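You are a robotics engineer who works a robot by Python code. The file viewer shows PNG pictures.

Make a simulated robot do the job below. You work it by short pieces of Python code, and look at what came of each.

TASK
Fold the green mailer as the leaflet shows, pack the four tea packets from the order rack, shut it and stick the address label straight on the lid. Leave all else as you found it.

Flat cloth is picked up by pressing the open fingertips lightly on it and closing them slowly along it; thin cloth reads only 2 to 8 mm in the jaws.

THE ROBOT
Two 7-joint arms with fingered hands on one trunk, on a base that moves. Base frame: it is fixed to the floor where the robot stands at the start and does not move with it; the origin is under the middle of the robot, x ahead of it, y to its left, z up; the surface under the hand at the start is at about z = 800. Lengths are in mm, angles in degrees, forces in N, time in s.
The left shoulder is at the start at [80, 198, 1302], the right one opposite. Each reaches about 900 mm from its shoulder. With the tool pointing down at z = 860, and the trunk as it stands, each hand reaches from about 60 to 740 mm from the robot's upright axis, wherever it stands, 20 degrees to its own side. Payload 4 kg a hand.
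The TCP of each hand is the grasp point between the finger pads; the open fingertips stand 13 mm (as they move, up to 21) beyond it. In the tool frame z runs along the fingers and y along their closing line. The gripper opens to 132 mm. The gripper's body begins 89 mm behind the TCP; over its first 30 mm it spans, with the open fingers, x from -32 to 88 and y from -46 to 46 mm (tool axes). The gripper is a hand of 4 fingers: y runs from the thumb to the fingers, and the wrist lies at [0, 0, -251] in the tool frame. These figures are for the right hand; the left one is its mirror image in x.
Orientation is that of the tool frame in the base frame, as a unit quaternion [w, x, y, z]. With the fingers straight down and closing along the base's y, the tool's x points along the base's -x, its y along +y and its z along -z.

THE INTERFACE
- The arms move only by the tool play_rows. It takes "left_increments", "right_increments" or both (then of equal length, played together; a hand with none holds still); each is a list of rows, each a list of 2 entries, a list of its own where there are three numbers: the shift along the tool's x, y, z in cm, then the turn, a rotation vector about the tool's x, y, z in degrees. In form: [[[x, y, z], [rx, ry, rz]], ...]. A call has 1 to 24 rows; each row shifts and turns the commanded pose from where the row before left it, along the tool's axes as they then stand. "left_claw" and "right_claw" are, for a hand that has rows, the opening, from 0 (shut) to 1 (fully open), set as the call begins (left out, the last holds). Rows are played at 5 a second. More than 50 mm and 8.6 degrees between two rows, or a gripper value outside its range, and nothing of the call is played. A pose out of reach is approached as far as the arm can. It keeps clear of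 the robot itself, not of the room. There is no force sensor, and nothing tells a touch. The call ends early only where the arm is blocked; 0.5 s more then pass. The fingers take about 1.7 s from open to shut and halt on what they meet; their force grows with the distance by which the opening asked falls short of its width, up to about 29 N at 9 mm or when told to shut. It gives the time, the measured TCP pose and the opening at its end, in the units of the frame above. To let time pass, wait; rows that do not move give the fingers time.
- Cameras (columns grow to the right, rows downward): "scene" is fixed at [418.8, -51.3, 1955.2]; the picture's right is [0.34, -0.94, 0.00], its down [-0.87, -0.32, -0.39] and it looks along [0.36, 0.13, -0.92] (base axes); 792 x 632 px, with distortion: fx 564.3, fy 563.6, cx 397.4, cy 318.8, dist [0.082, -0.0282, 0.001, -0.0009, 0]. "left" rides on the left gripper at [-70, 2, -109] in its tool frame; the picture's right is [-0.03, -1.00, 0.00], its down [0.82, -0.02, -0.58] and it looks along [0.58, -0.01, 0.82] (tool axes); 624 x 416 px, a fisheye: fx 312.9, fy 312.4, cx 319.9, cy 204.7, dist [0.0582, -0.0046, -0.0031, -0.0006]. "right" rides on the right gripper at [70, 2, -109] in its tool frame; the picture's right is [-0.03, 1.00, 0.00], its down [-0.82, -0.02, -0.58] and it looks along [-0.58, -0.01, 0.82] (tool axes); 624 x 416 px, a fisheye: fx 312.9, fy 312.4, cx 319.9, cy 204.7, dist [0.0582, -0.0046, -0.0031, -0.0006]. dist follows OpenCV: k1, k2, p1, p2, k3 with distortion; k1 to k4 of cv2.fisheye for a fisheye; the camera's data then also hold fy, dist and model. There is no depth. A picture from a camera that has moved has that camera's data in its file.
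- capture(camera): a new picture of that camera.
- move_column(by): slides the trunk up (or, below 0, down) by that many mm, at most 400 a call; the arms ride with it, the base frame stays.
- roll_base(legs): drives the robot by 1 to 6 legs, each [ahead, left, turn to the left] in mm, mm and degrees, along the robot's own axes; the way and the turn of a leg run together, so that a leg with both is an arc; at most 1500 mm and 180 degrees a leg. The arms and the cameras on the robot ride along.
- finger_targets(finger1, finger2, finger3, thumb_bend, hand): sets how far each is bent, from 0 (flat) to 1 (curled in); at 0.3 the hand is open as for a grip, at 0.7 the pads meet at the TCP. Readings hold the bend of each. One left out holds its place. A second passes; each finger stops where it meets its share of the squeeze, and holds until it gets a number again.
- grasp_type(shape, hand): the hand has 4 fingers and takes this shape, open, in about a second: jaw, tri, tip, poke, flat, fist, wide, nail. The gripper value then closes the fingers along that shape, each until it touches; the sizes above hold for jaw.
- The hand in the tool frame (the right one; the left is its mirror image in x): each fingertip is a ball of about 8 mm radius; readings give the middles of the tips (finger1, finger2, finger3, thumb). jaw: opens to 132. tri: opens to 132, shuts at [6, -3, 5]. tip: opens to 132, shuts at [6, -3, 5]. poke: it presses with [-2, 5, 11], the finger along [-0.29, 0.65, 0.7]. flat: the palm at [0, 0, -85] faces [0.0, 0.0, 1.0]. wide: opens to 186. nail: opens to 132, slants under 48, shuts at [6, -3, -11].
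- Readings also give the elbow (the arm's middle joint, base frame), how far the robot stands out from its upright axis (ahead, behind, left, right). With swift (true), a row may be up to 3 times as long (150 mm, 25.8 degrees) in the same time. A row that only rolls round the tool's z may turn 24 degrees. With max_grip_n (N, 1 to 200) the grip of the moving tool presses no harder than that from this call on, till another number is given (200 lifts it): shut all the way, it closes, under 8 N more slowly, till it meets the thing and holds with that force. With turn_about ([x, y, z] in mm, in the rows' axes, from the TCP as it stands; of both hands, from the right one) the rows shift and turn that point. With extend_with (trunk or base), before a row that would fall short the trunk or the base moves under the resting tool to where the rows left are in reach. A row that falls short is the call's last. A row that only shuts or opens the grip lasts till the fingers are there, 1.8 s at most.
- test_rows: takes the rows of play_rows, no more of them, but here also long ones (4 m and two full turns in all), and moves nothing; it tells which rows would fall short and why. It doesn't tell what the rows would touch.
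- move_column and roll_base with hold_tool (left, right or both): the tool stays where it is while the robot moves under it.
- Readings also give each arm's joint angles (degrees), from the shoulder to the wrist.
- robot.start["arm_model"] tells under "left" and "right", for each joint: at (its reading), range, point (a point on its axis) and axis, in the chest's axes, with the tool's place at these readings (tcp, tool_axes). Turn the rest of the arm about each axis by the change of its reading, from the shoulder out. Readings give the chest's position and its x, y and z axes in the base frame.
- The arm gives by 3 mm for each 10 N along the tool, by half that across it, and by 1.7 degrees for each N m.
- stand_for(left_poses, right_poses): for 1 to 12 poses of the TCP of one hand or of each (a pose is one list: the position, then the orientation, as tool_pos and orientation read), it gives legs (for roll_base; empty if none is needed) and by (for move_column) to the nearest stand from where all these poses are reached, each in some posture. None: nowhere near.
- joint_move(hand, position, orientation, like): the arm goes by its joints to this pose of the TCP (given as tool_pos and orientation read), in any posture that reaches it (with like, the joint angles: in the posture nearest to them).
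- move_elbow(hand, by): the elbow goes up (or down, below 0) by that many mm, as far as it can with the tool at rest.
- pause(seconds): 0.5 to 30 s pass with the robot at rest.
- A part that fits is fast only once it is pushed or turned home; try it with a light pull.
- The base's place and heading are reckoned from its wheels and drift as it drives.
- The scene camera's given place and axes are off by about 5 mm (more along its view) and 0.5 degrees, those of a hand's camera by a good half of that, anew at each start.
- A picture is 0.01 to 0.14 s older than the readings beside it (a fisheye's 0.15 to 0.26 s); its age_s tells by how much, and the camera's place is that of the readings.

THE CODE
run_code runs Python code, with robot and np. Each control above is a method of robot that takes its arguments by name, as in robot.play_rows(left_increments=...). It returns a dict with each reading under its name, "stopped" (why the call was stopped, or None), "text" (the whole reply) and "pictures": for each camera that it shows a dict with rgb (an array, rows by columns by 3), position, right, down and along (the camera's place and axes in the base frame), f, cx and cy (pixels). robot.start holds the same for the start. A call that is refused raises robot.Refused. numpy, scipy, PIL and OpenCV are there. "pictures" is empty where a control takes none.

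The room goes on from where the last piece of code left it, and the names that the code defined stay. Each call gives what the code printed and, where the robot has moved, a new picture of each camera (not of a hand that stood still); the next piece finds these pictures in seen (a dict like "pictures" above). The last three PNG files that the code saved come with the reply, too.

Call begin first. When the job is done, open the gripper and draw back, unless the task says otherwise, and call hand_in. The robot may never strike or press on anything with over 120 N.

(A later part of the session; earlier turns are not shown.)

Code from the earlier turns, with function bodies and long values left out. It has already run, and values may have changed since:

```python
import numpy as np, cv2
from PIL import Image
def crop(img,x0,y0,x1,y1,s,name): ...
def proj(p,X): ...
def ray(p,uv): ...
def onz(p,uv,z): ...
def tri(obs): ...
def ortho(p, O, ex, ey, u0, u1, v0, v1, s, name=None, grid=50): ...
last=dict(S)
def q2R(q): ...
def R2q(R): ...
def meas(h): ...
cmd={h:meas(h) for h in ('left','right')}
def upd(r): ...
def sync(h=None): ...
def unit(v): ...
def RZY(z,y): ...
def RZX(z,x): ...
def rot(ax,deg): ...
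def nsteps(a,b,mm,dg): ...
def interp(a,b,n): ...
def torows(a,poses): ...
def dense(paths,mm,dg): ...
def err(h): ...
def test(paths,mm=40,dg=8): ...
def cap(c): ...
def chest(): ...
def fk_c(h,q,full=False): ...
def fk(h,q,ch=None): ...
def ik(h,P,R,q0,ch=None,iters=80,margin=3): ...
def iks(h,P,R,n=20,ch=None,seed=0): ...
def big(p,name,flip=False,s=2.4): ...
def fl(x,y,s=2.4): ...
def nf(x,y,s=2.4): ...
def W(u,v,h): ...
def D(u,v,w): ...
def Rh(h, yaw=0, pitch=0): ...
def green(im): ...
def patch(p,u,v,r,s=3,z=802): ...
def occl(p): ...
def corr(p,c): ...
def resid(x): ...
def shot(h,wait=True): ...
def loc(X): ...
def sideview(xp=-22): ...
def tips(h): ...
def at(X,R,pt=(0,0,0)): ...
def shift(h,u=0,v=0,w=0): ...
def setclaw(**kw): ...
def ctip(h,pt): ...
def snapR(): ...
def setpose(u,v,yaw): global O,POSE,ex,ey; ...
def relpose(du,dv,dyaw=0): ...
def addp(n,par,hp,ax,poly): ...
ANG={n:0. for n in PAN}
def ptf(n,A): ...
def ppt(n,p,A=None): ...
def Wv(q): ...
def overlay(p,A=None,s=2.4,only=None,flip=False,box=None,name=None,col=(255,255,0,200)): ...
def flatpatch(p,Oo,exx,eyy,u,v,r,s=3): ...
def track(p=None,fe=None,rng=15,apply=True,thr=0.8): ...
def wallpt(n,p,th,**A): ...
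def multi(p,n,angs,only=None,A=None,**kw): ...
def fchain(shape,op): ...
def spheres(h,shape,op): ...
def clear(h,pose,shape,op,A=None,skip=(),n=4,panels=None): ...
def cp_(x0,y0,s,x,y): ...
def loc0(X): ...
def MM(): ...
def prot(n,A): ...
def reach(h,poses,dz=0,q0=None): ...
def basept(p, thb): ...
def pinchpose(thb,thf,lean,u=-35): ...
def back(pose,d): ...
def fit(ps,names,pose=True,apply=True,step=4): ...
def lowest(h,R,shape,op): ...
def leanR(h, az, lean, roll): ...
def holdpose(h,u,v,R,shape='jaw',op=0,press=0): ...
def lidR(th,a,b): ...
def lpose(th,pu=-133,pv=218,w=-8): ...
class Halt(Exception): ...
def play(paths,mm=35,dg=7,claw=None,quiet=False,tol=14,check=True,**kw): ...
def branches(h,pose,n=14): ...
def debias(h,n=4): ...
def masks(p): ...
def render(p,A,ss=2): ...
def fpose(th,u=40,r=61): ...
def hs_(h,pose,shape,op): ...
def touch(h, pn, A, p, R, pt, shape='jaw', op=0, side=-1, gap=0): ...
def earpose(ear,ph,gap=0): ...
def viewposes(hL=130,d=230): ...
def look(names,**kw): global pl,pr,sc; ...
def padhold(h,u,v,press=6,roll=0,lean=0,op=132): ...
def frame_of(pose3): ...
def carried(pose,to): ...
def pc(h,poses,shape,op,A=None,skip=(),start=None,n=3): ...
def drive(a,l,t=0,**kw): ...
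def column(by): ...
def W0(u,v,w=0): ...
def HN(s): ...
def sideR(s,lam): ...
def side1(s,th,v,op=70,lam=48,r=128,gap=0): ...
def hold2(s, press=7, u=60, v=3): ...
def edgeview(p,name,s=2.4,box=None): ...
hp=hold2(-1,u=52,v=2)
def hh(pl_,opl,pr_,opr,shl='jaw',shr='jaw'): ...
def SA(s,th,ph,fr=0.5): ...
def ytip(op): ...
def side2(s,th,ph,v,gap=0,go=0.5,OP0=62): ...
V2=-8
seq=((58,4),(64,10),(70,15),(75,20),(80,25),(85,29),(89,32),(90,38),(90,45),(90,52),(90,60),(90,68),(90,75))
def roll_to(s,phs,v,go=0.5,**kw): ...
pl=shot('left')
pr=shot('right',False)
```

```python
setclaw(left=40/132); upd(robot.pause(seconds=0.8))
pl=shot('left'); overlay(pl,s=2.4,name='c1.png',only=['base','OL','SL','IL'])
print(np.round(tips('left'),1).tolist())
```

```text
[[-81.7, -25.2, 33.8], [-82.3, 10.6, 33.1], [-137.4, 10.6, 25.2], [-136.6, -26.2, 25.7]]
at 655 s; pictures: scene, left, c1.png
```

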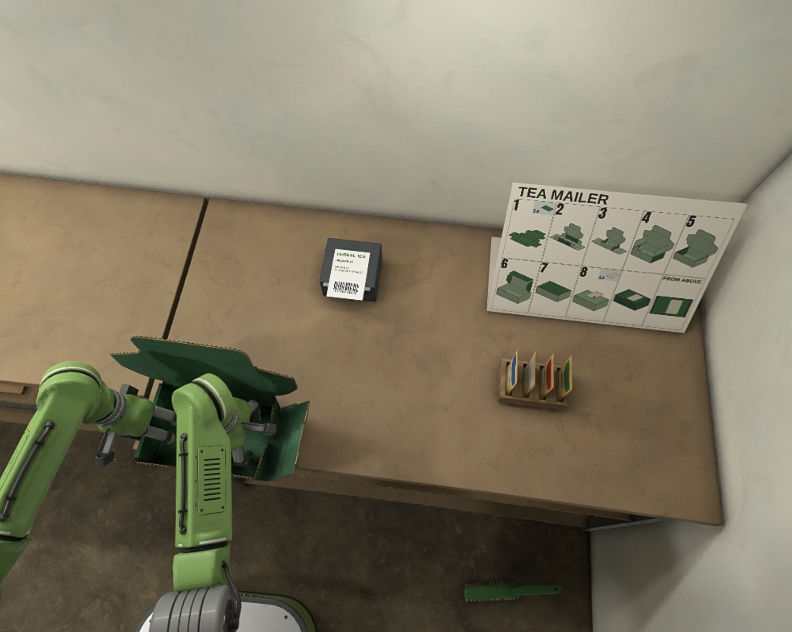

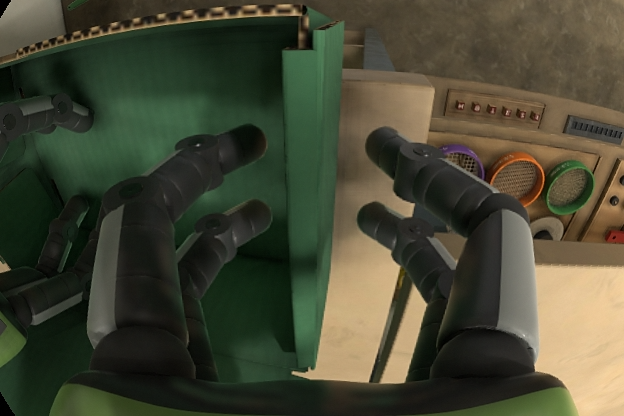

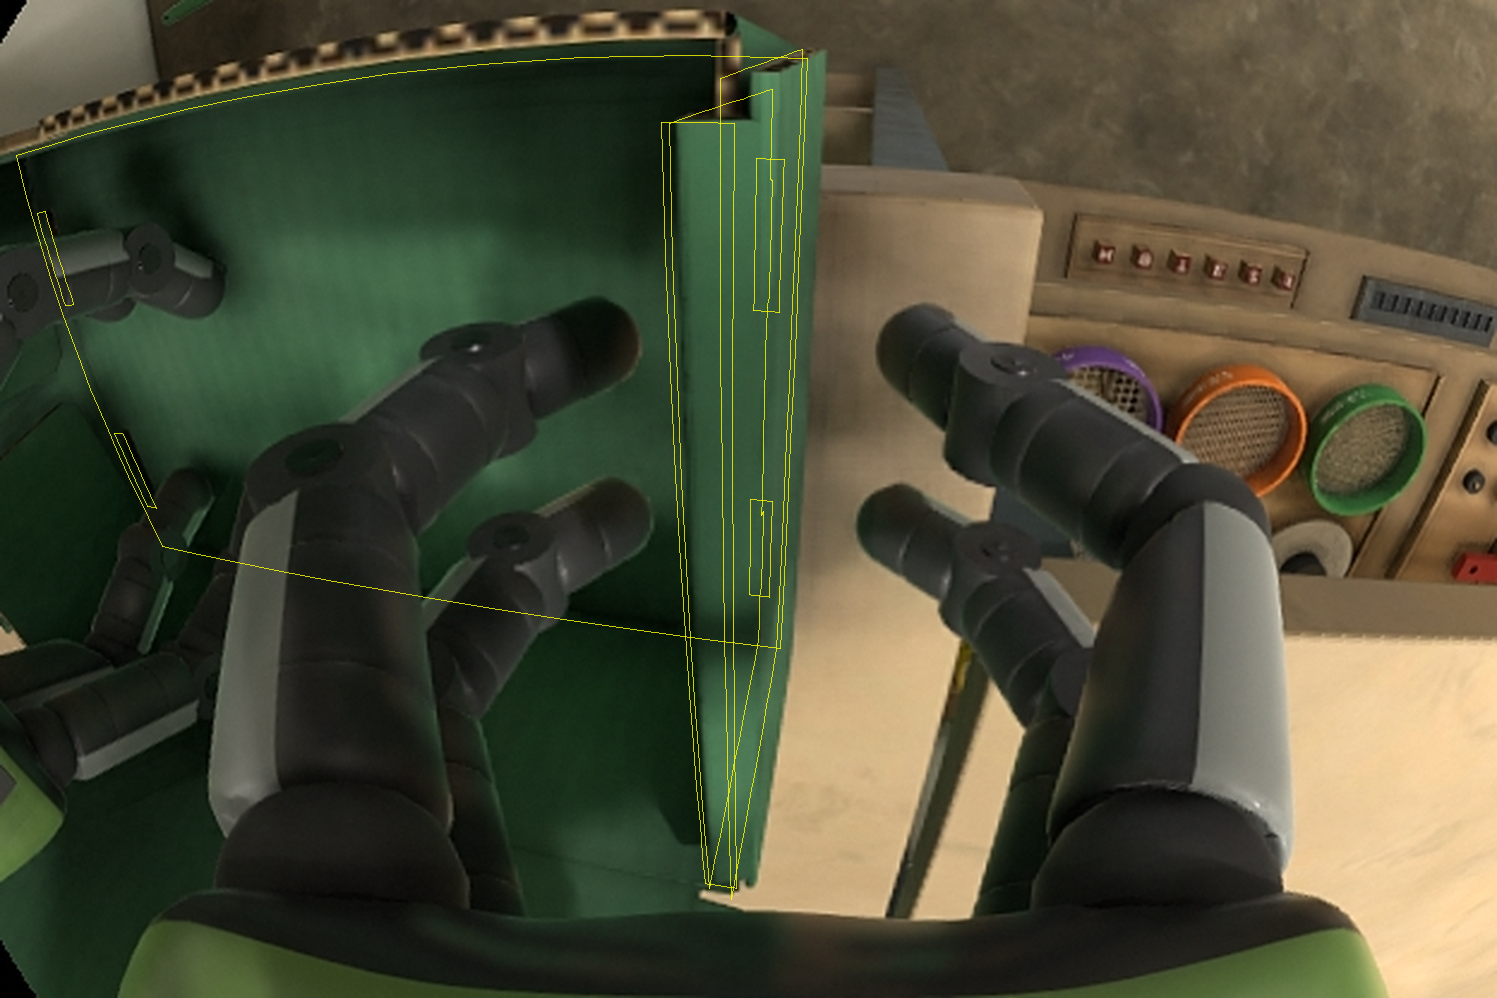

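```python
ANG.update(B=87,F=85)
play({'left':[back(cmd['left'],90)]},mm=15)
pathL=[(W(-200,-20,150),leanR('left',180,15,-45)),(W(-330,-10,150),leanR('left',180,20,-90))]
print(pc('left',pathL,'jaw',40))
play({'left':pathL})
play({'right':[back(hp,25)]},mm=10)
pathR=[back(hp,70),(W(52,-10,180),hp[1]),(W(140,-15,190),leanR('right',0,8,90))]
c=pc('right',pathR,'jaw',50); print(c)
play({'right':pathR})
drive(0,-110)
vp={'left':viewposes()['left'],'right':[(W(250,0,190),leanR('right',0,20,90))]}
print(pc('left',vp['left'],'jaw',132),pc('right',vp['right'],'jaw',132))
play(vp,claw={'left':1,'right':1})
debias('left'); debias('right'); play(vp)
look(['B','OR'])
```

```text
left at [-123.6   -6.4  124. ] err [-0.9  1.5  1.7] [-0.  -0.2 -0.1] open 40.0
([(41.6, 'f1tip-IL', 0), (42.2, 'f2tip-IL', 0), (42.3, 'f1tip-OL', 0)], 24)
left at [-329.5   -9.8  150.7] err [0.5 0.2 0.7] [-0.2 -0.2  0.1] open 40.0
right at [54.3  1.1 33.1] err [ 1.1 -0.9  0.1] [-0.1 -0.3  0. ] open 50.2
([(8.0, 'f3a-lid', 0), (8.0, 'tha-lid', 0), (10.4, 'f3b-lid', 0)], 21)
right at [138.  -14.6 190.8] err [-2.1  0.4  0.8] [ 0.2 -0.3  0.1] open 50.6
base [6.0, 171.6, 13.9] chest [21.5, 174.0, 1294.8]
([(29.0, 'f3tip-WL', 0), (31.3, 'f3c-WL', 0), (34.9, 'f3b-WL', 0)], 3) ([(59.1, 'f3tip-WR', 2), (62.3, 'f3c-WR', 2), (66.6, 'f3tip-IR', 0)], 3)
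left at [-230.     0.8  129.6] err [ 0.1  0.8 -0.4] [-0.1 -0.2  0.3] open 131.5
right at [249.6   1.3 188.4] err [-0.3  1.3 -1.6] [ 0.1 -0.5 -0.2] open 131.1
debias left [-1.6  0.6  0.3] [0.4 0.6 0.7]
debias right [-0.2  0.8 -0.1] [0.9 0.9 0.6]
left at [-228.7    2.5  130.3] err [1.3 2.5 0.3] [ 0.3  0.2 -0.5] open 131.5
right at [248.2   0.3 189.5] err [-1.8  0.3 -0.5] [-0.1  0.3 -0.1] open 131.2
fit {'B': (85.7, 0.1), 'OR': (57.8, 0.2), 'u': (16.4, 0.3), 'v': (-142.9, 0.2), 'yaw': (-5.5, 0.1)}
at 673 s; pictures: scene, right, left, a.png, b.png
```

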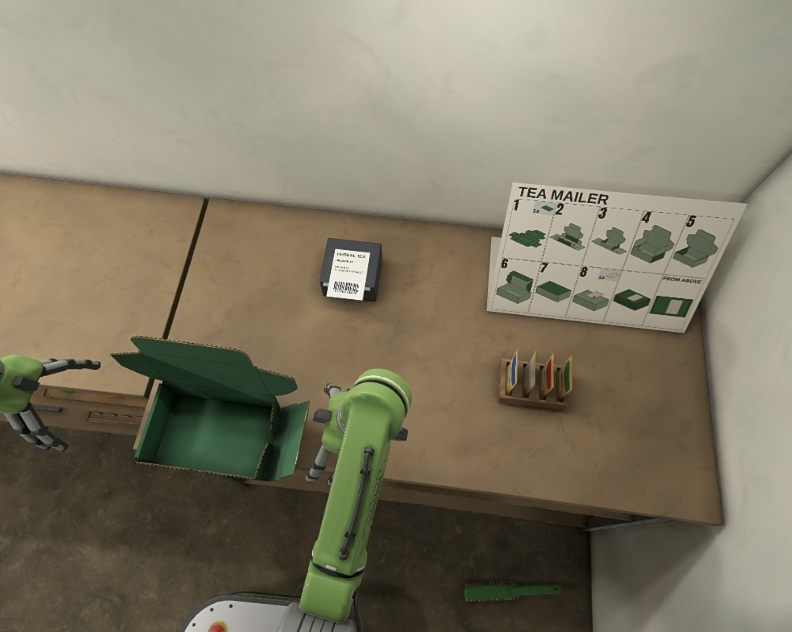

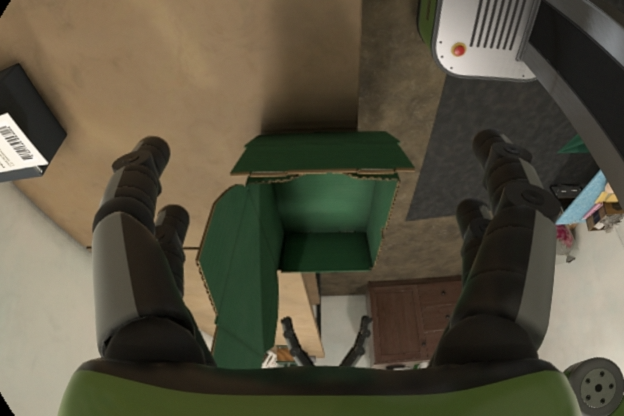

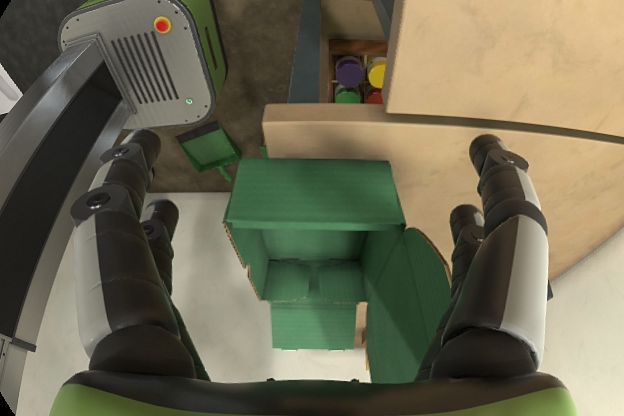

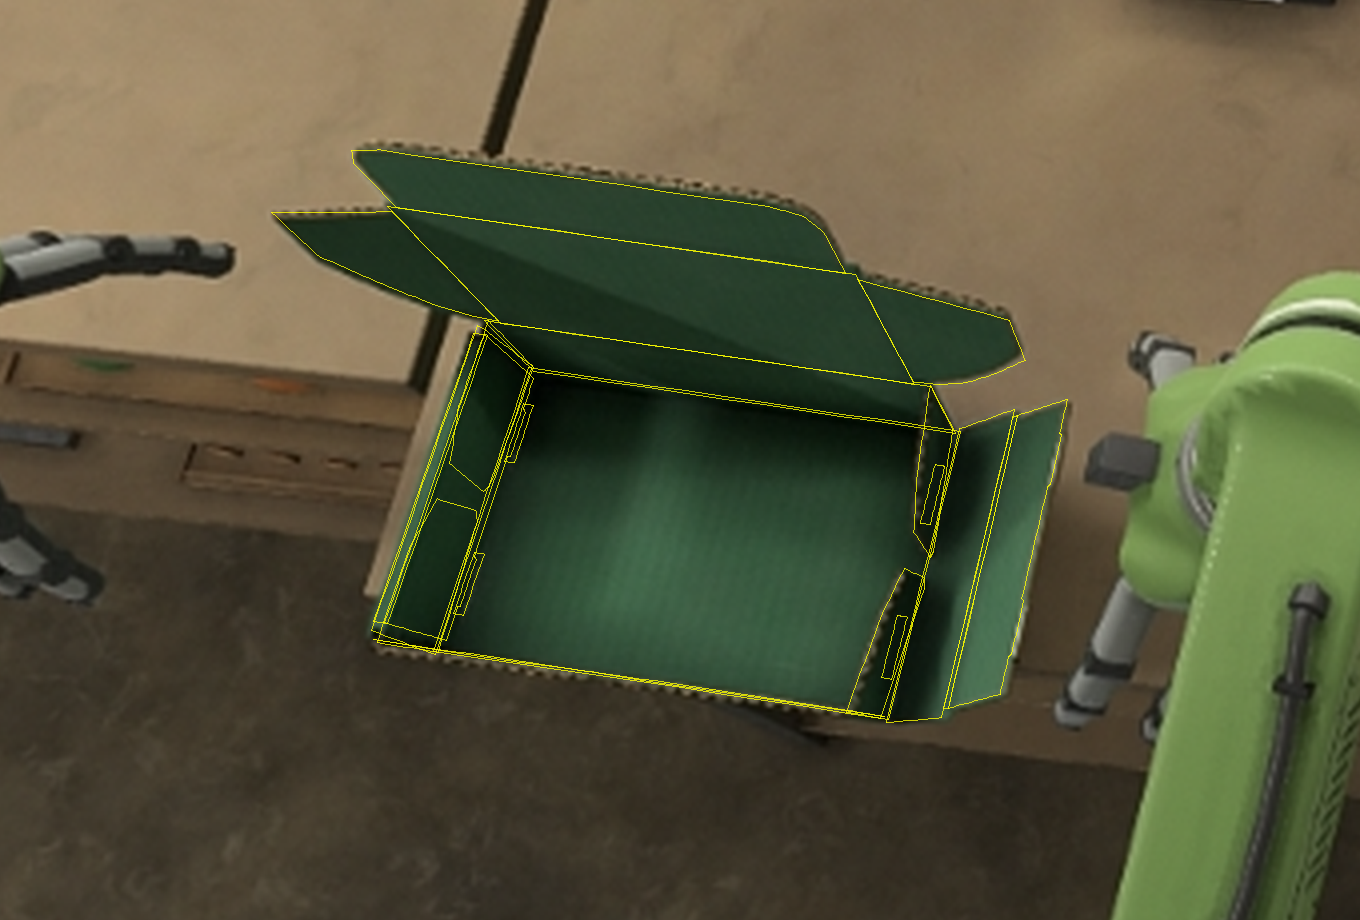

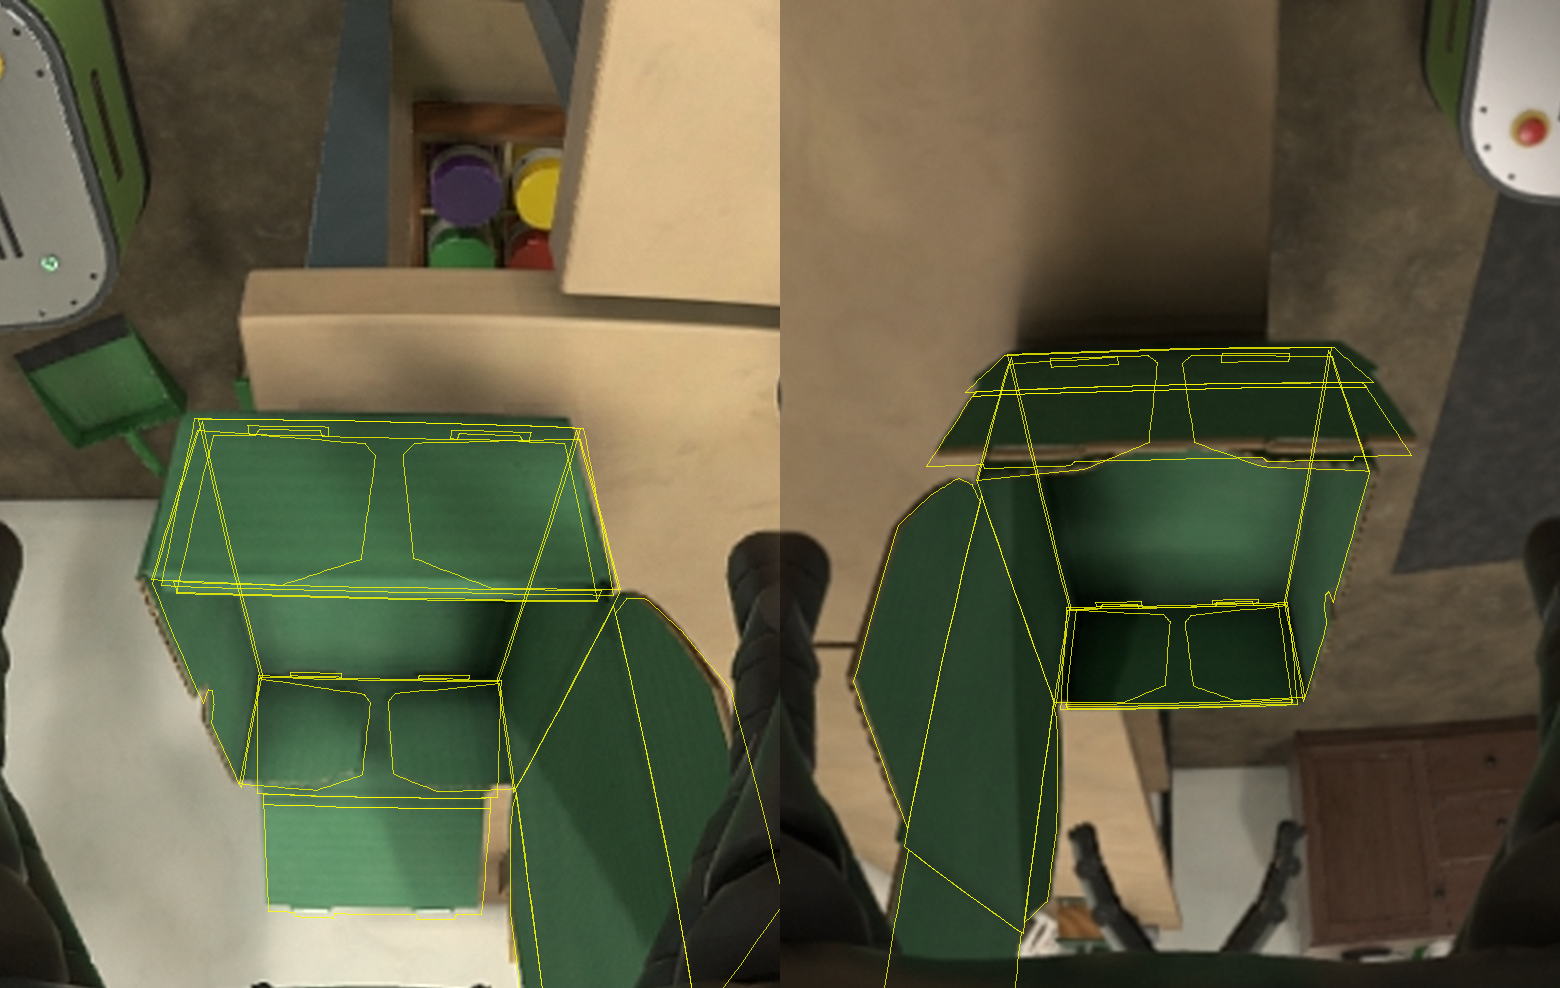

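```python
setpose(16,-146,-5.1); ANG.update(B=87.5,F=85,OR=58)
setclaw(left=50/132,right=62/132); upd(robot.pause(seconds=1))
hp=hold2(1,u=55,v=-1)
pathL=[(W(-130,-20,150),leanR('left',180,10,-90)),back(hp,120),back(hp,25)]
c=pc('left',pathL,'jaw',50); print(c); assert c[0][0][0]>6
p0=side2(1,58,4,V2,gap=14)[0]
pathR=[(W(300,-20,150),leanR('right',0,35,45)),(p0[0]+D(35,0,15),p0[1]),p0]
c=pc('right',pathR,'jaw',62); print(c); assert c[0][0][0]>7
play({'left':pathL})
play({'right':pathR[:2]})
play({'left':[hp]},mm=6)
play({'right':[p0]},mm=15)
play({'right':[side2(1,th,ph,V2)[0] for th,ph in seq]},mm=8,dg=3)
ANG.update(SA(1,90,75),FR=90,BR=90)
pr=shot('right'); overlay(pr,s=2.4,name='c1.png',only=['base','OR','SR','IR'])
```

```text
([(9.7, 'f3a-lid', 23), (9.7, 'tha-lid', 23), (9.9, 'f3a-B', 23)], 24)
([(13.2, 'f1b-IR', 27), (13.2, 'f2b-IR', 27), (17.1, 'f1c-IR', 27)], 28)
left at [-52.9  -1.   32.7] err [ 2.1 -0.  -0.3] [ 0.1  0.2 -0.2] open 50.6
right at [268.5  -7.3  78.8] err [1.  0.7 0.4] [0.1 0.  0.2] open 61.7
left at [-54.3   0.3  16.4] err [0.8 1.3 8.4] [ 0.1  0.1 -0.3] open 51.0
right at [232.   -8.8  63.4] err [-0.6 -0.8  0. ] [ 0.  -0.1  0.1] open 61.7
right at [99.8 -7.2 82.6] err [-1.2  0.8  1.5] [0.1 0.1 0.1] open 62.9
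at 692 s; pictures: scene, right, left, c1.png
```

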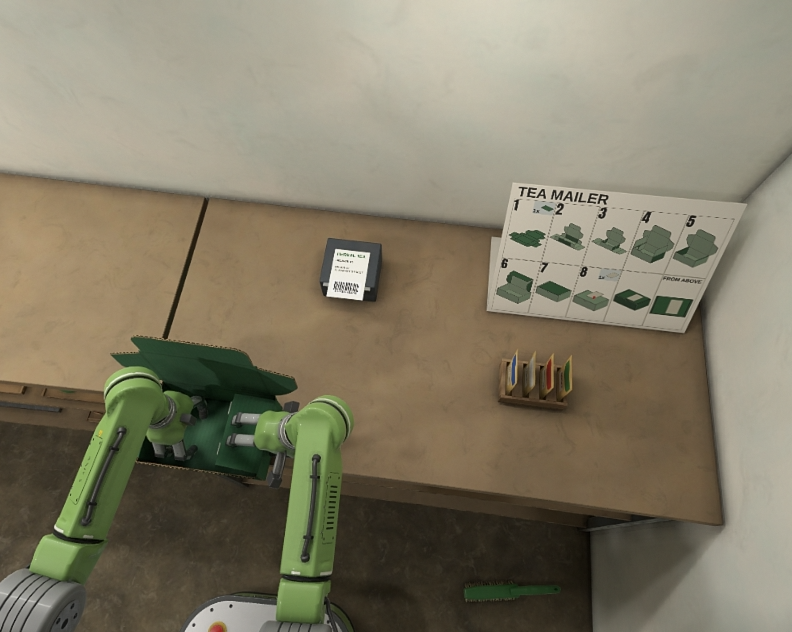

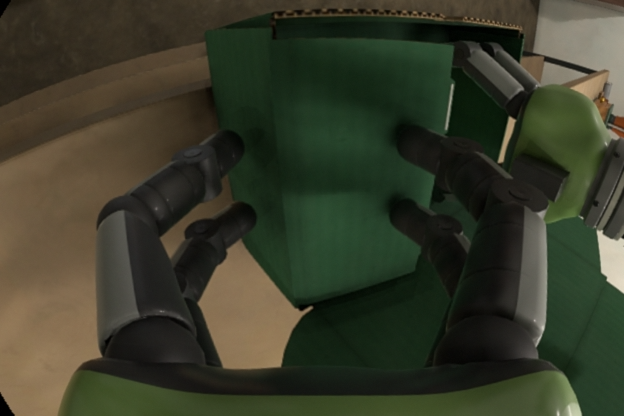

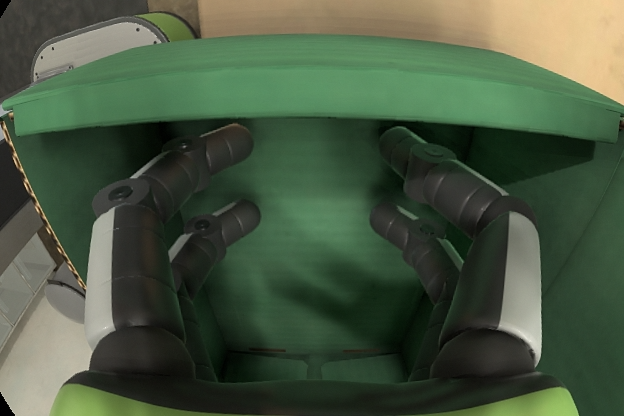

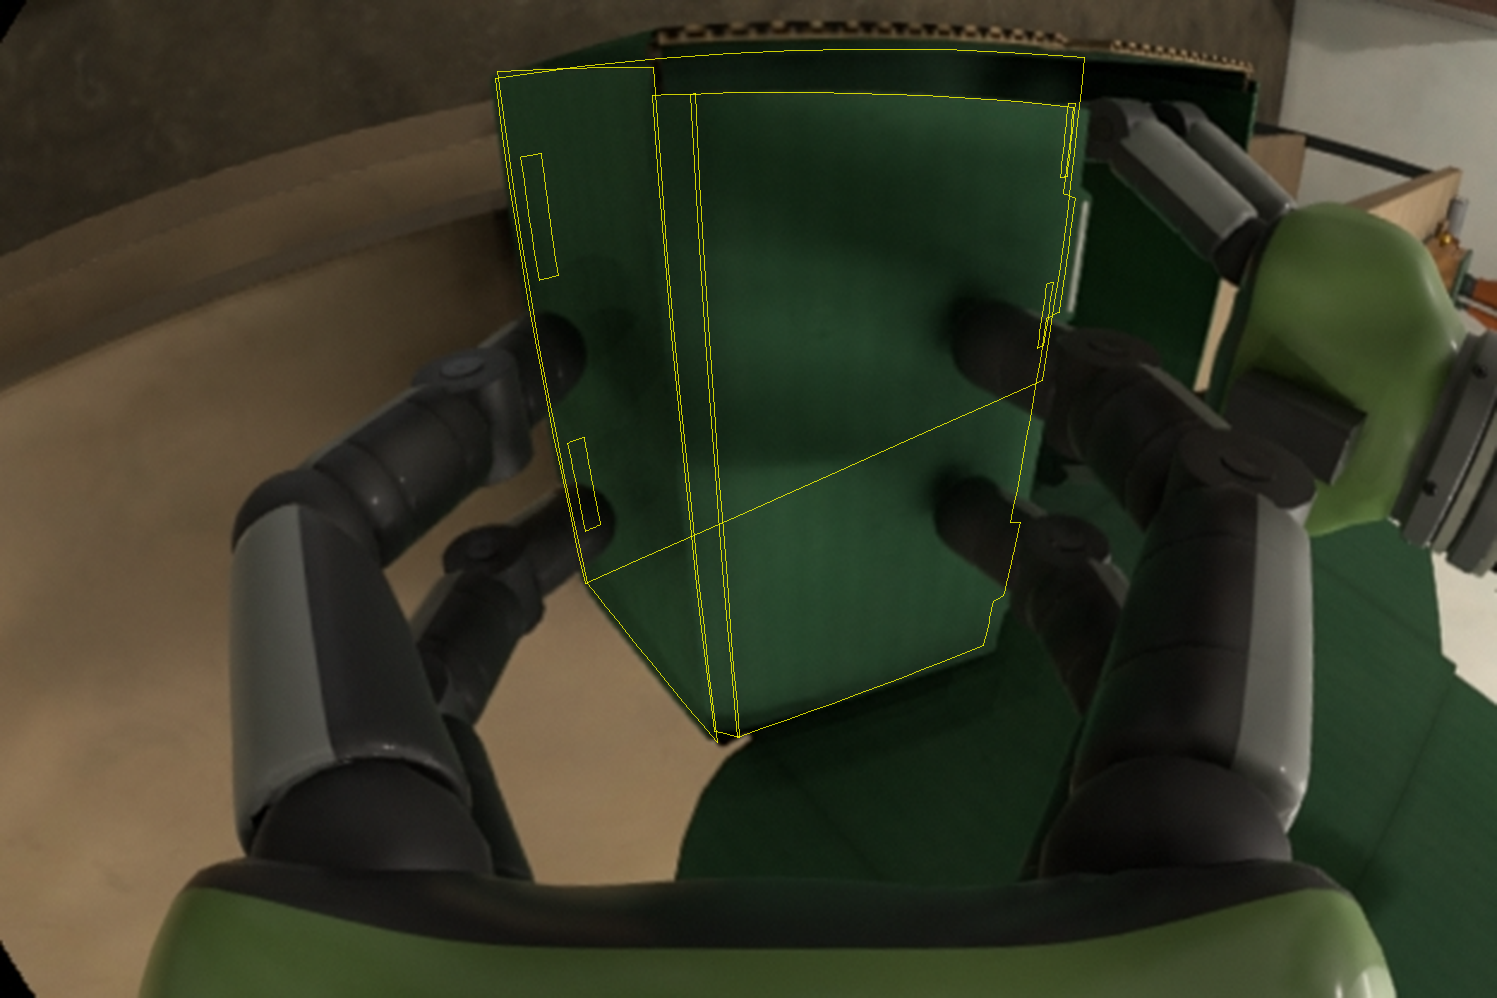

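```python
relpose(-1.7,0)
roll_to(1,(90,107,122,135),V2)
pr=shot('right'); overlay(pr,s=2,name='c1.png',only=['base','OR','SR','IR'])
roll_to(1,(148,160,170,180),V2,max_grip_n=15)
for g in (20,200):
    play({'right':[cmd['right']]},claw={'right':0},max_grip_n=g,check=False,quiet=True)
    upd(robot.pause(seconds=0.7))
    print(g,last['right_opening'],np.round(tips('right'),1).tolist(),np.round(MM().T@err('right')[0],1),last['right_bend'])
pr=shot('right'); overlay(pr,s=2,name='c2.png',only=['base'])
```

```text
90 55.5 open 64.3 err [ 0.1  0.3 -0.2] [0.2 0.3 0.2]
107 52.9 open 52.6 err [1.2 0.9 0.1] [-0.2  0.2  0.2]
122 47.9 open 48.3 err [2.5 1.3 2.5] [-0.1  0.1  0.2]
135 41.8 open 44.1 err [1.  1.5 2.7] [-0.2 -0.1  0.2]
148 34.3 open 41.6 err [-0.  -0.5  2.6] [0.1 0.1 0.2]
160 26.8 open 34.1 err [-1.3 -0.5  1.5] [0.1 0.1 0.2]
170 19.9 open 26.5 err [0.5 0.4 0. ] [-0.2 -0.1  0. ]
180 12.7 open 25.3 err [-2.4  0.2  1.1] [-0.  -0.   0.1]
20 24.0 [[93.4, -24.9, 35.8], [93.3, 11.1, 34.9], [121.5, 11.1, 30.9], [122.0, -24.9, 30.2]] [-1.2  1.2  1.6] [0.67, 0.66, 0.68, 0.64]
200 17.7 [[101.6, -26.2, 32.0], [102.8, 11.0, 33.7], [120.5, 11.5, 29.7], [120.0, -24.8, 30.2]] [ 1.6  0.9 -0.1] [0.7, 0.7, 0.71, 0.66]
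at 703 s; pictures: scene, right, c1.png, c2.png
```

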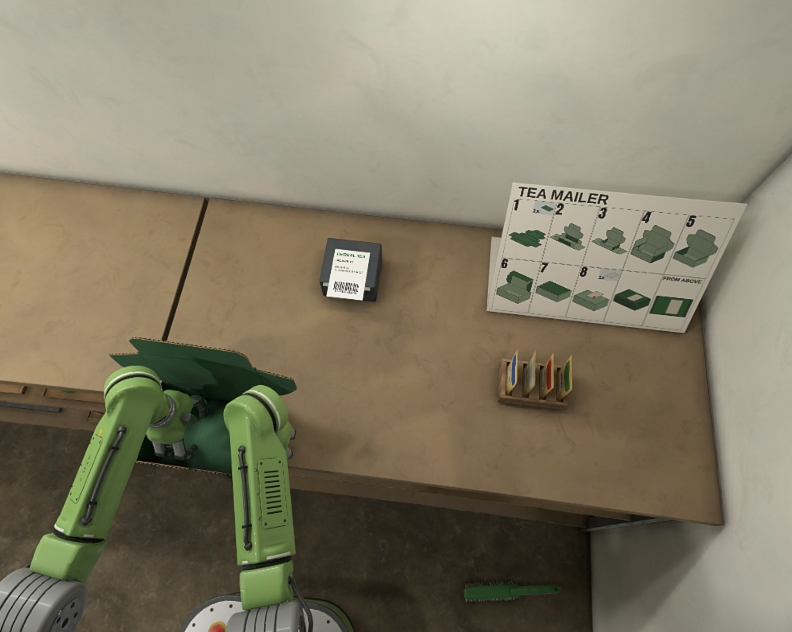

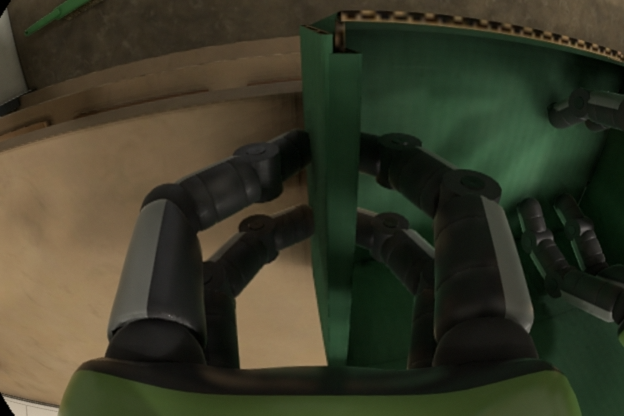

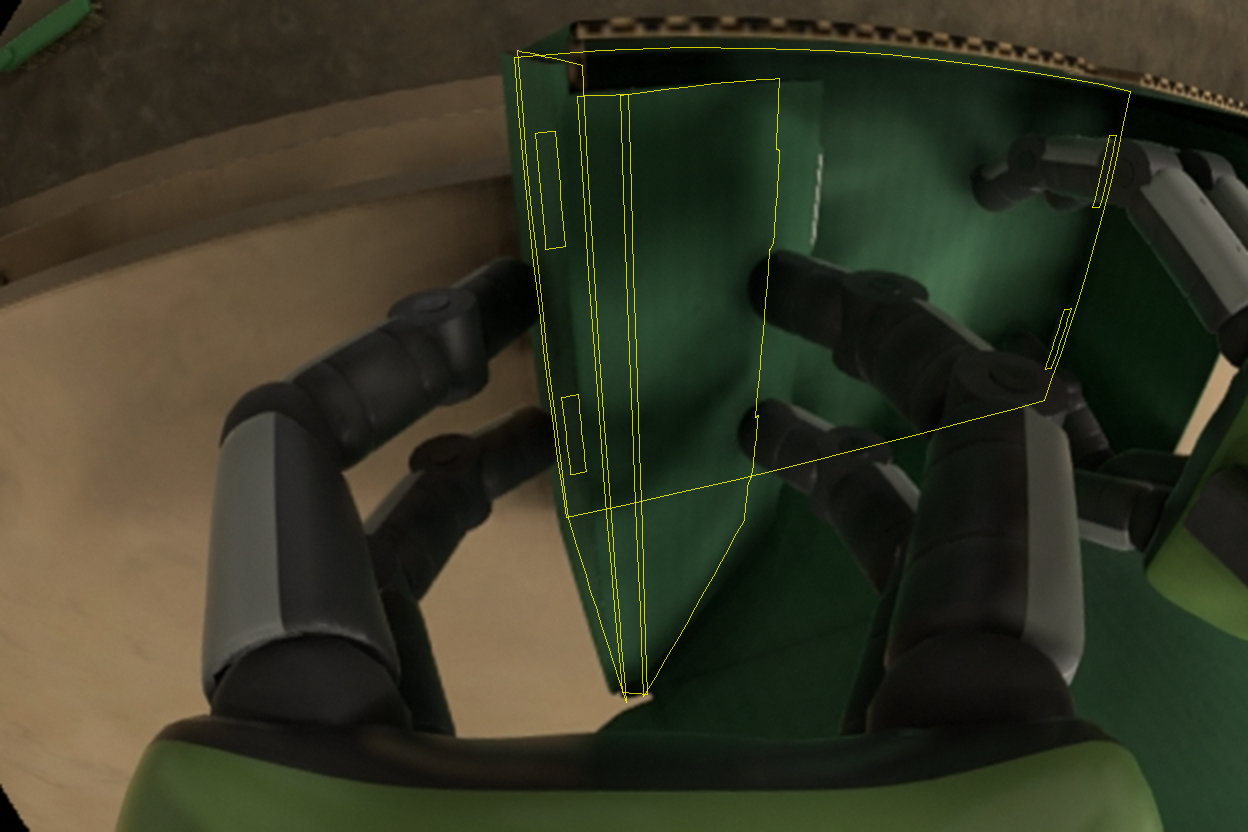

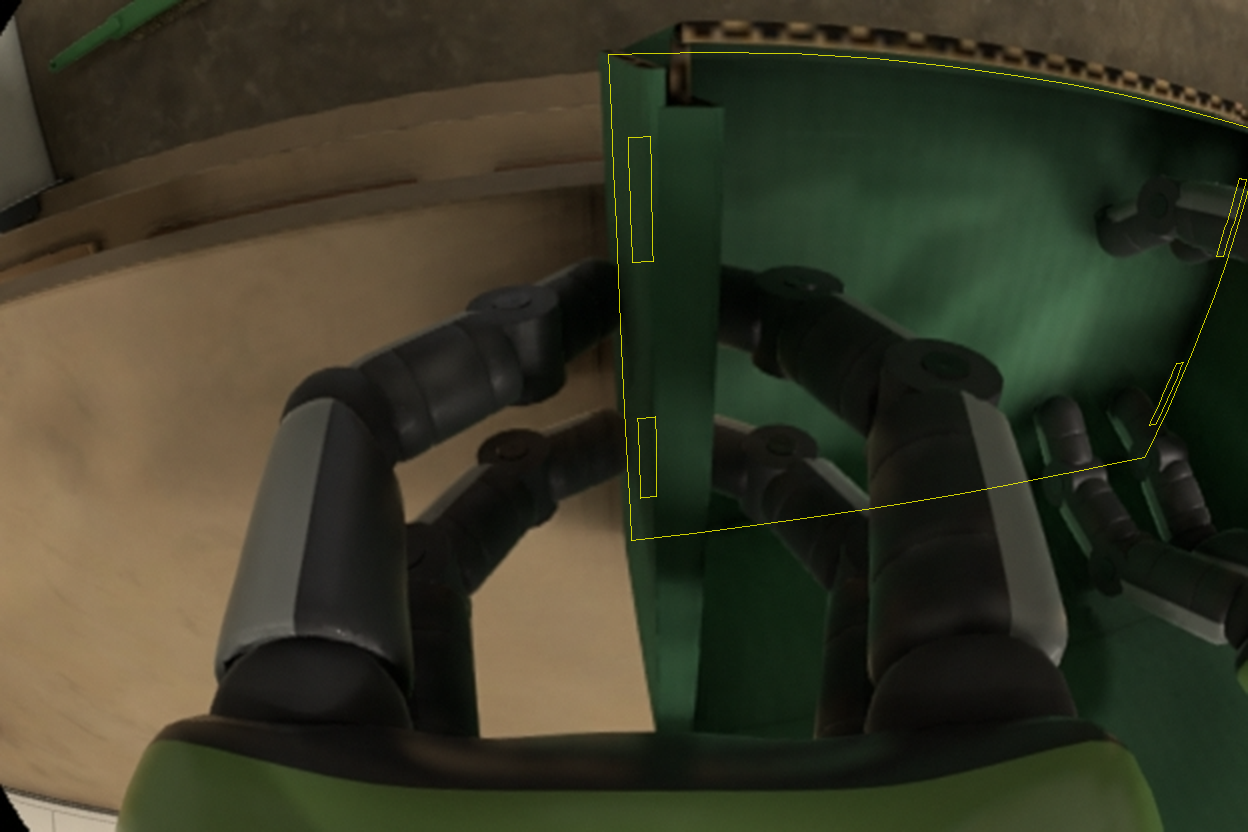

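```python
setclaw(right=40/132); upd(robot.pause(seconds=0.8))
play({'left':[back(hp,25)]},mm=10)
pathL=[back(hp,120),(W(-130,-20,150),leanR('left',180,10,-90)),viewposes()['left'][0]]
c=pc('left',pathL,'jaw',50); print(c)
play({'left':pathL})
setclaw(left=1)
pl=shot('left'); pr=shot('right',False)
overlay(pr,s=2,name='c1.png',only=['base','OR','SR','IR'])
Image.fromarray(pl['rgb']).crop((200,130,440,370)).resize((960,960),Image.LANCZOS).save('c2.png')
```

```text
left at [-53.2  -2.4  31.5] err [ 0.1 -1.4 -1.5] [ 0.1  0.2 -0.2] open 50.0
([(10.2, 'f3a-lid', 0), (10.2, 'tha-lid', 0), (12.8, 'f3b-lid', 0)], 24)
left at [-229.6    0.8  130.6] err [0.5 0.7 0.6] [0.4 0.1 0. ] open 50.0
at 713 s; pictures: scene, right, left, c1.png, c2.png
```

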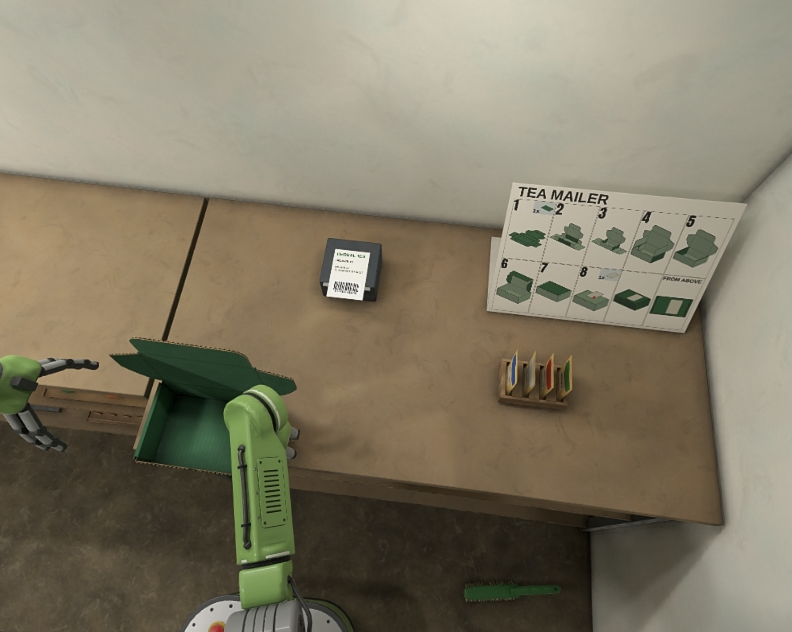

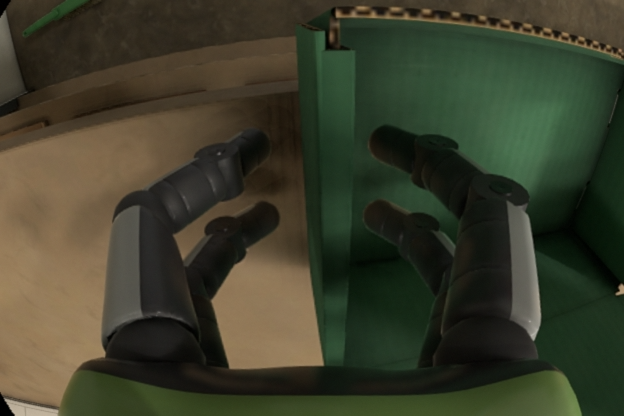

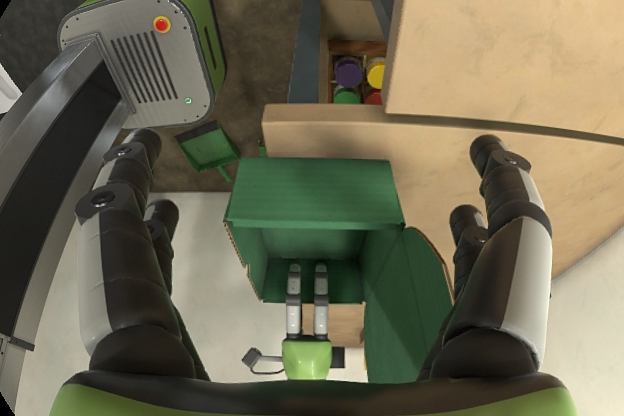

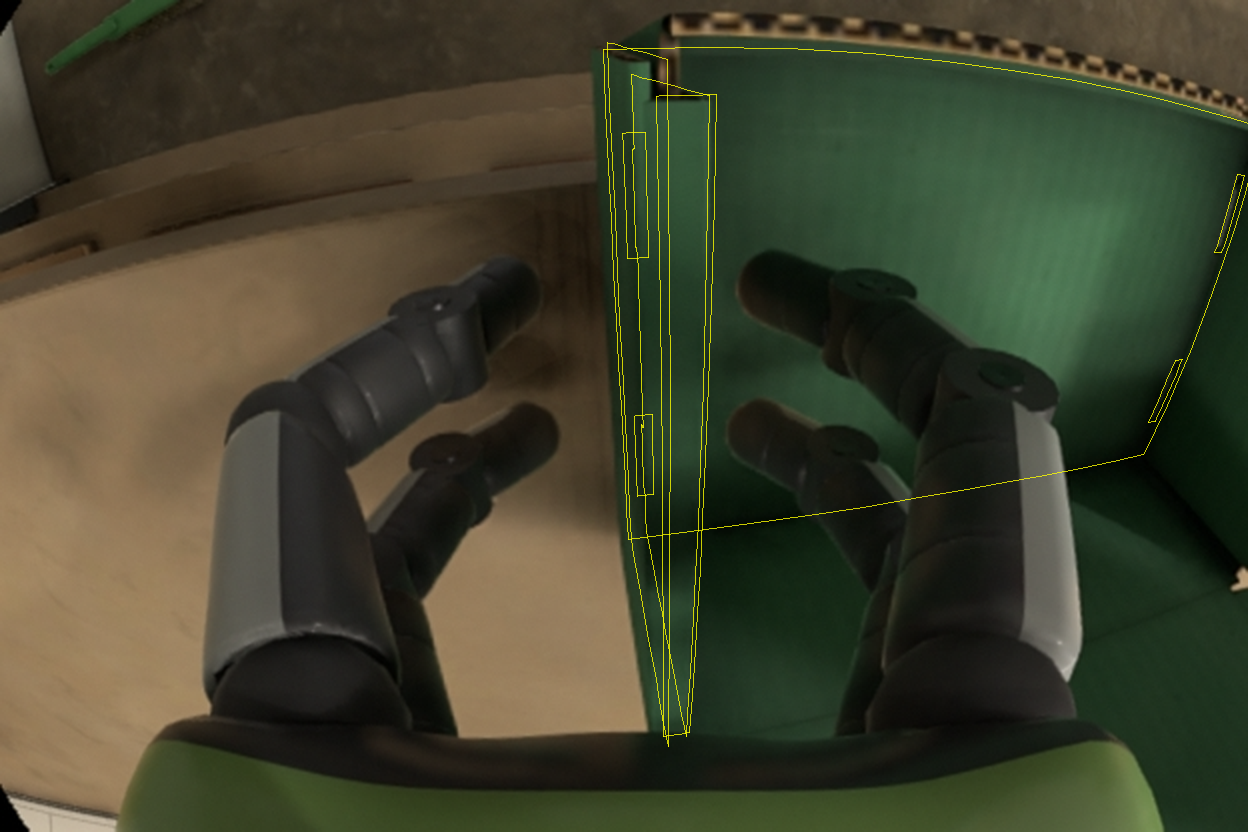

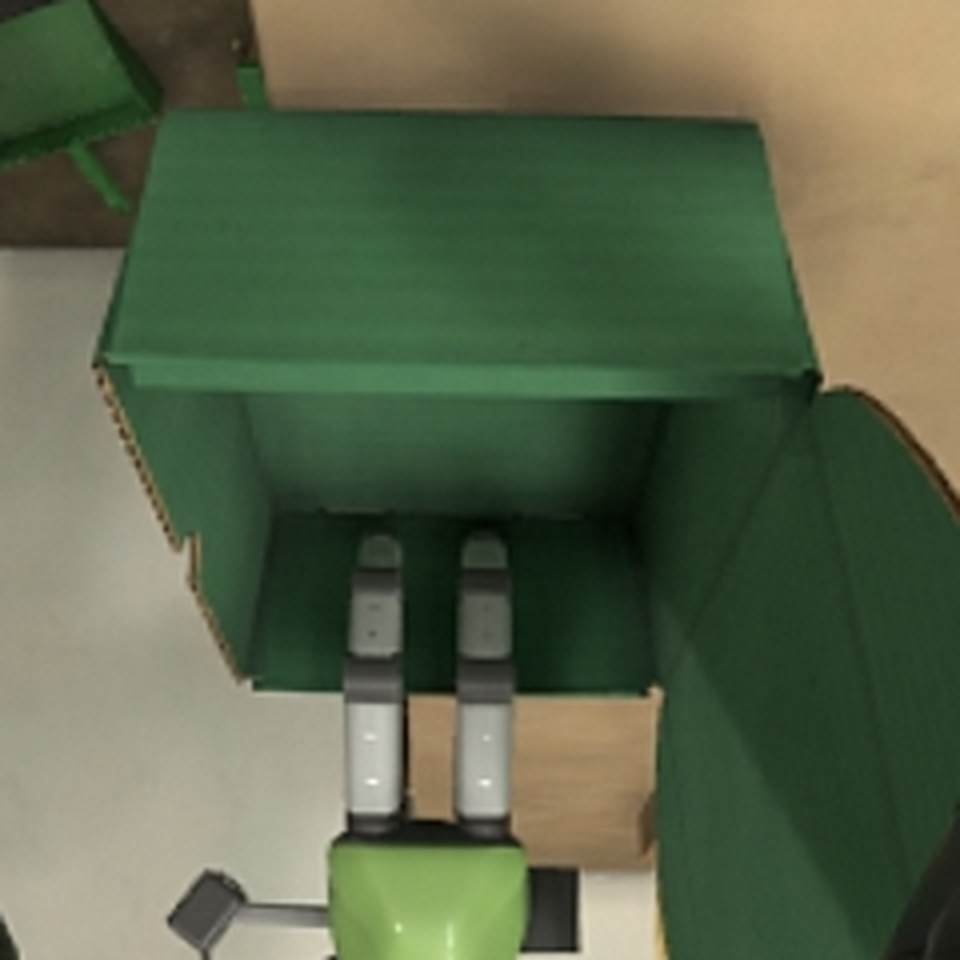

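```python
ANG.update(B=88.5,F=86)
relpose(0.7,0)
play({'right':[cmd['right']]},claw={'right':0},max_grip_n=18,check=False,quiet=True); upd(robot.pause(seconds=0.8))
print(last['right_opening'],np.round(tips('right'),1).tolist())
to=[30,-62,-3.7]
tgt=carried(cmd['right'],to)
play({'right':[tgt]},mm=8,dg=1)
setpose(*to)
play({'right':[cmd['right']]},claw={'right':40/132},max_grip_n=200,check=False,quiet=True); upd(robot.pause(seconds=0.6))
play({'right':[back(cmd['right'],100)]},mm=15)
pathR=[(W(200,-30,170),leanR('right',0,15,45)),(W(260,-40,170),leanR('right',0,20,90))]
print(pc('right',pathR,'jaw',40))
play({'right':pathR})
sc=shot('scene'); overlay(sc,s=4,box=(80,250,420,480),name='c1.png')
```

```text
5.4 [[99.6, -24.8, 28.6], [99.2, 11.7, 29.9], [118.9, 11.5, 27.0], [119.0, -24.6, 27.0]]
right at [118.4  79.6  32.7] err [ 1.2 -0.  -0.5] [-0.2  0.2  0.5] open 5.4
right at [125.4  -6.9 132.8] err [2.  1.1 0.6] [ 0.1 -0.   0.4] open 39.6
([(52.3, 'f1tip-IR', 0), (52.8, 'f1tip-OR', 0), (52.9, 'f2tip-IR', 0)], 24)
right at [260.1 -39.5 169.2] err [ 0.1  0.5 -0.8] [-0.   0.1  0.2] open 39.6
at 728 s; pictures: scene, right, c1.png
```

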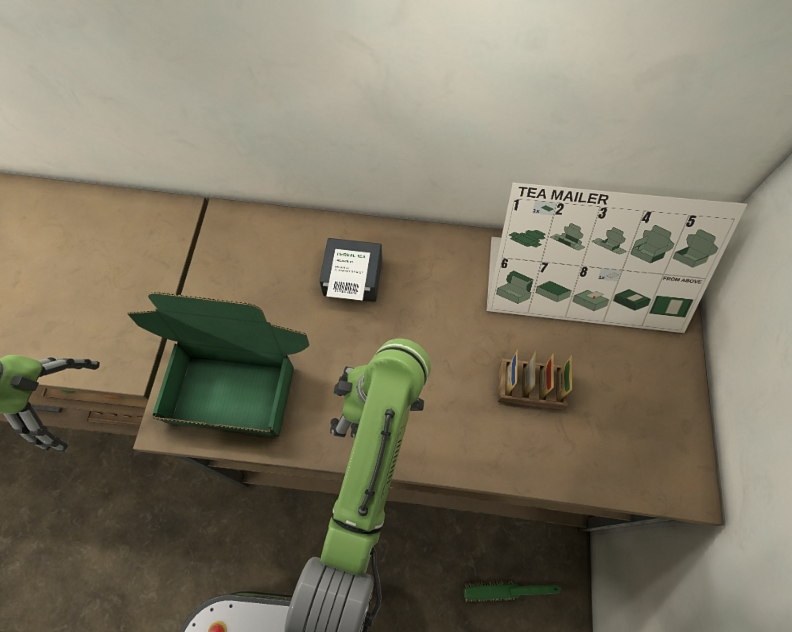

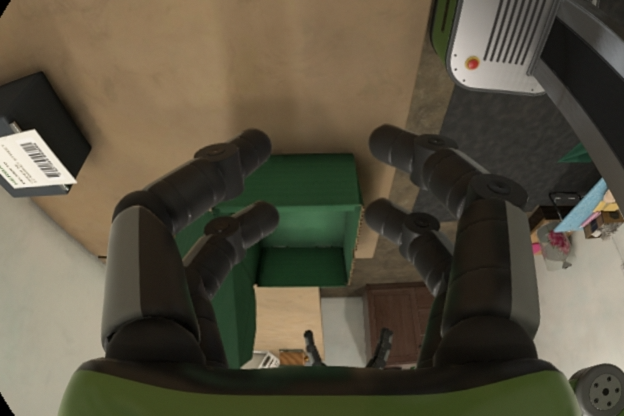

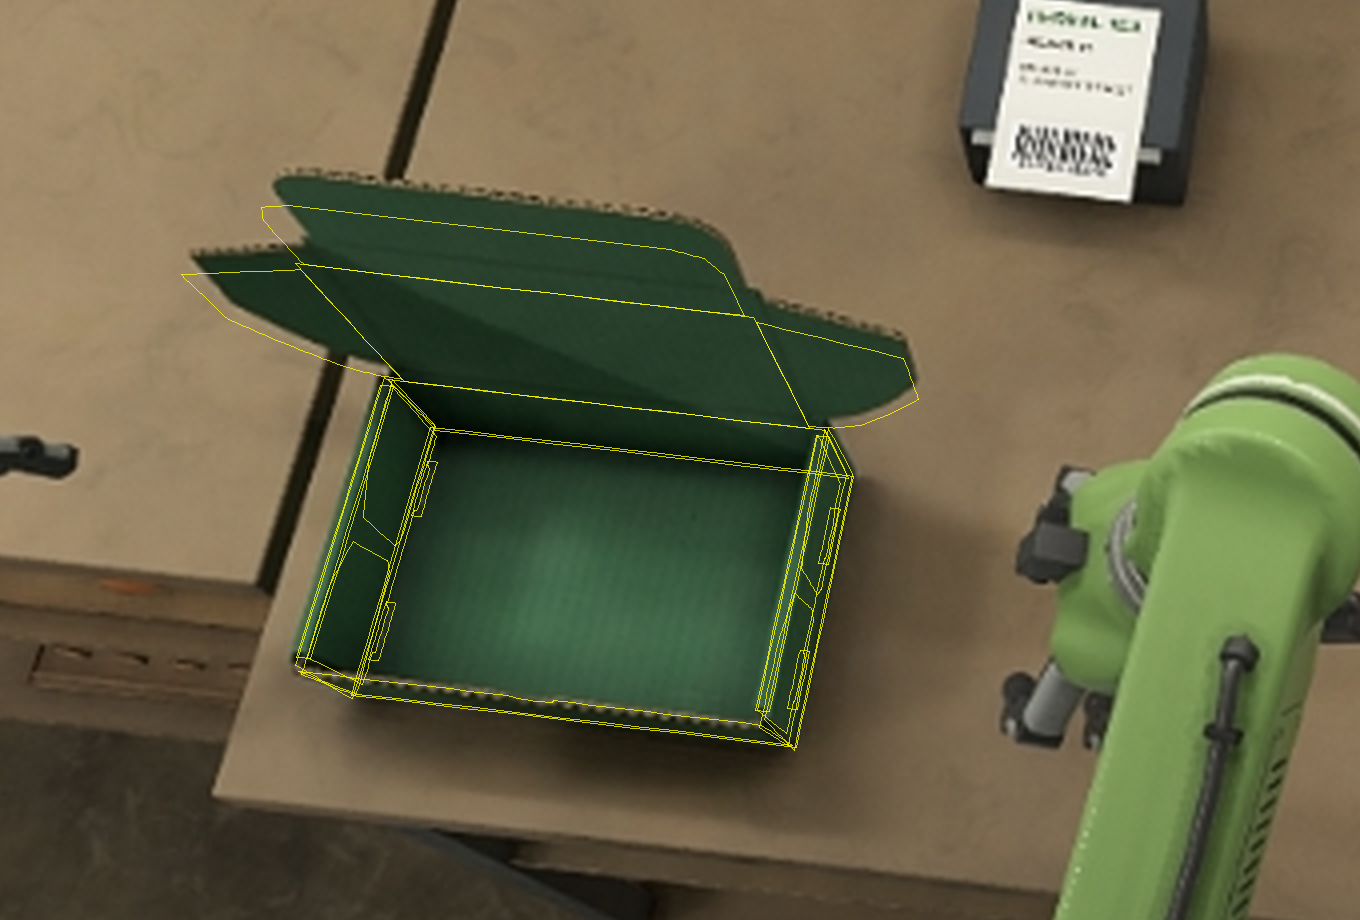

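```python
fit([sc],['B'],pose=False)
for uv in ((514,352),(534,353),(553,355),(571,356)):
    print(loc0(onz(sc,uv,905)))
for uv in ((500,360),(573,366),(566,405),(498,399)): print('rack',loc0(onz(sc,uv,825)))
for uv in ((178,137),(213,120),(238,156),(196,168),(220,178)): print('pan',onz(pl,uv,20).round(0))
for uv in ((214,100),(190,126),(130,128),(186,0)): print('base',onz(pl,uv,200).round(0))
print(last['robot x, y, heading'],last['stands out'])
Image.fromarray(sc['rgb']).crop((480,335,600,425)).resize((1200,900),Image.LANCZOS).save('c1.png')
```

```text
fit {'B': (85.8, 0.1)}
[592.9  30.2 105. ]
[631.4  30.6 105. ]
[667.8  28.8 105. ]
[702.2  29.  105. ]
rack [579.6  40.2  25. ]
rack [729.4  36.7  25. ]
rack [710.  -46.9  25. ]
rack [574.3 -43.6  25. ]
pan [  30. -318.   20.]
pan [ 196. -190.   20.]
pan [ 309. -389.   20.]
pan [  99. -518.   20.]
pan [ 220. -571.   20.]
base [247.  57. 200.]
base [158. -71. 200.]
base [ -84. -117.  200.]
base [165. 379. 200.]
[5.9, 171.9, 13.9] [651.0, 275.0, 444.0, 352.0]
at 728 s; pictures: c1.png
```

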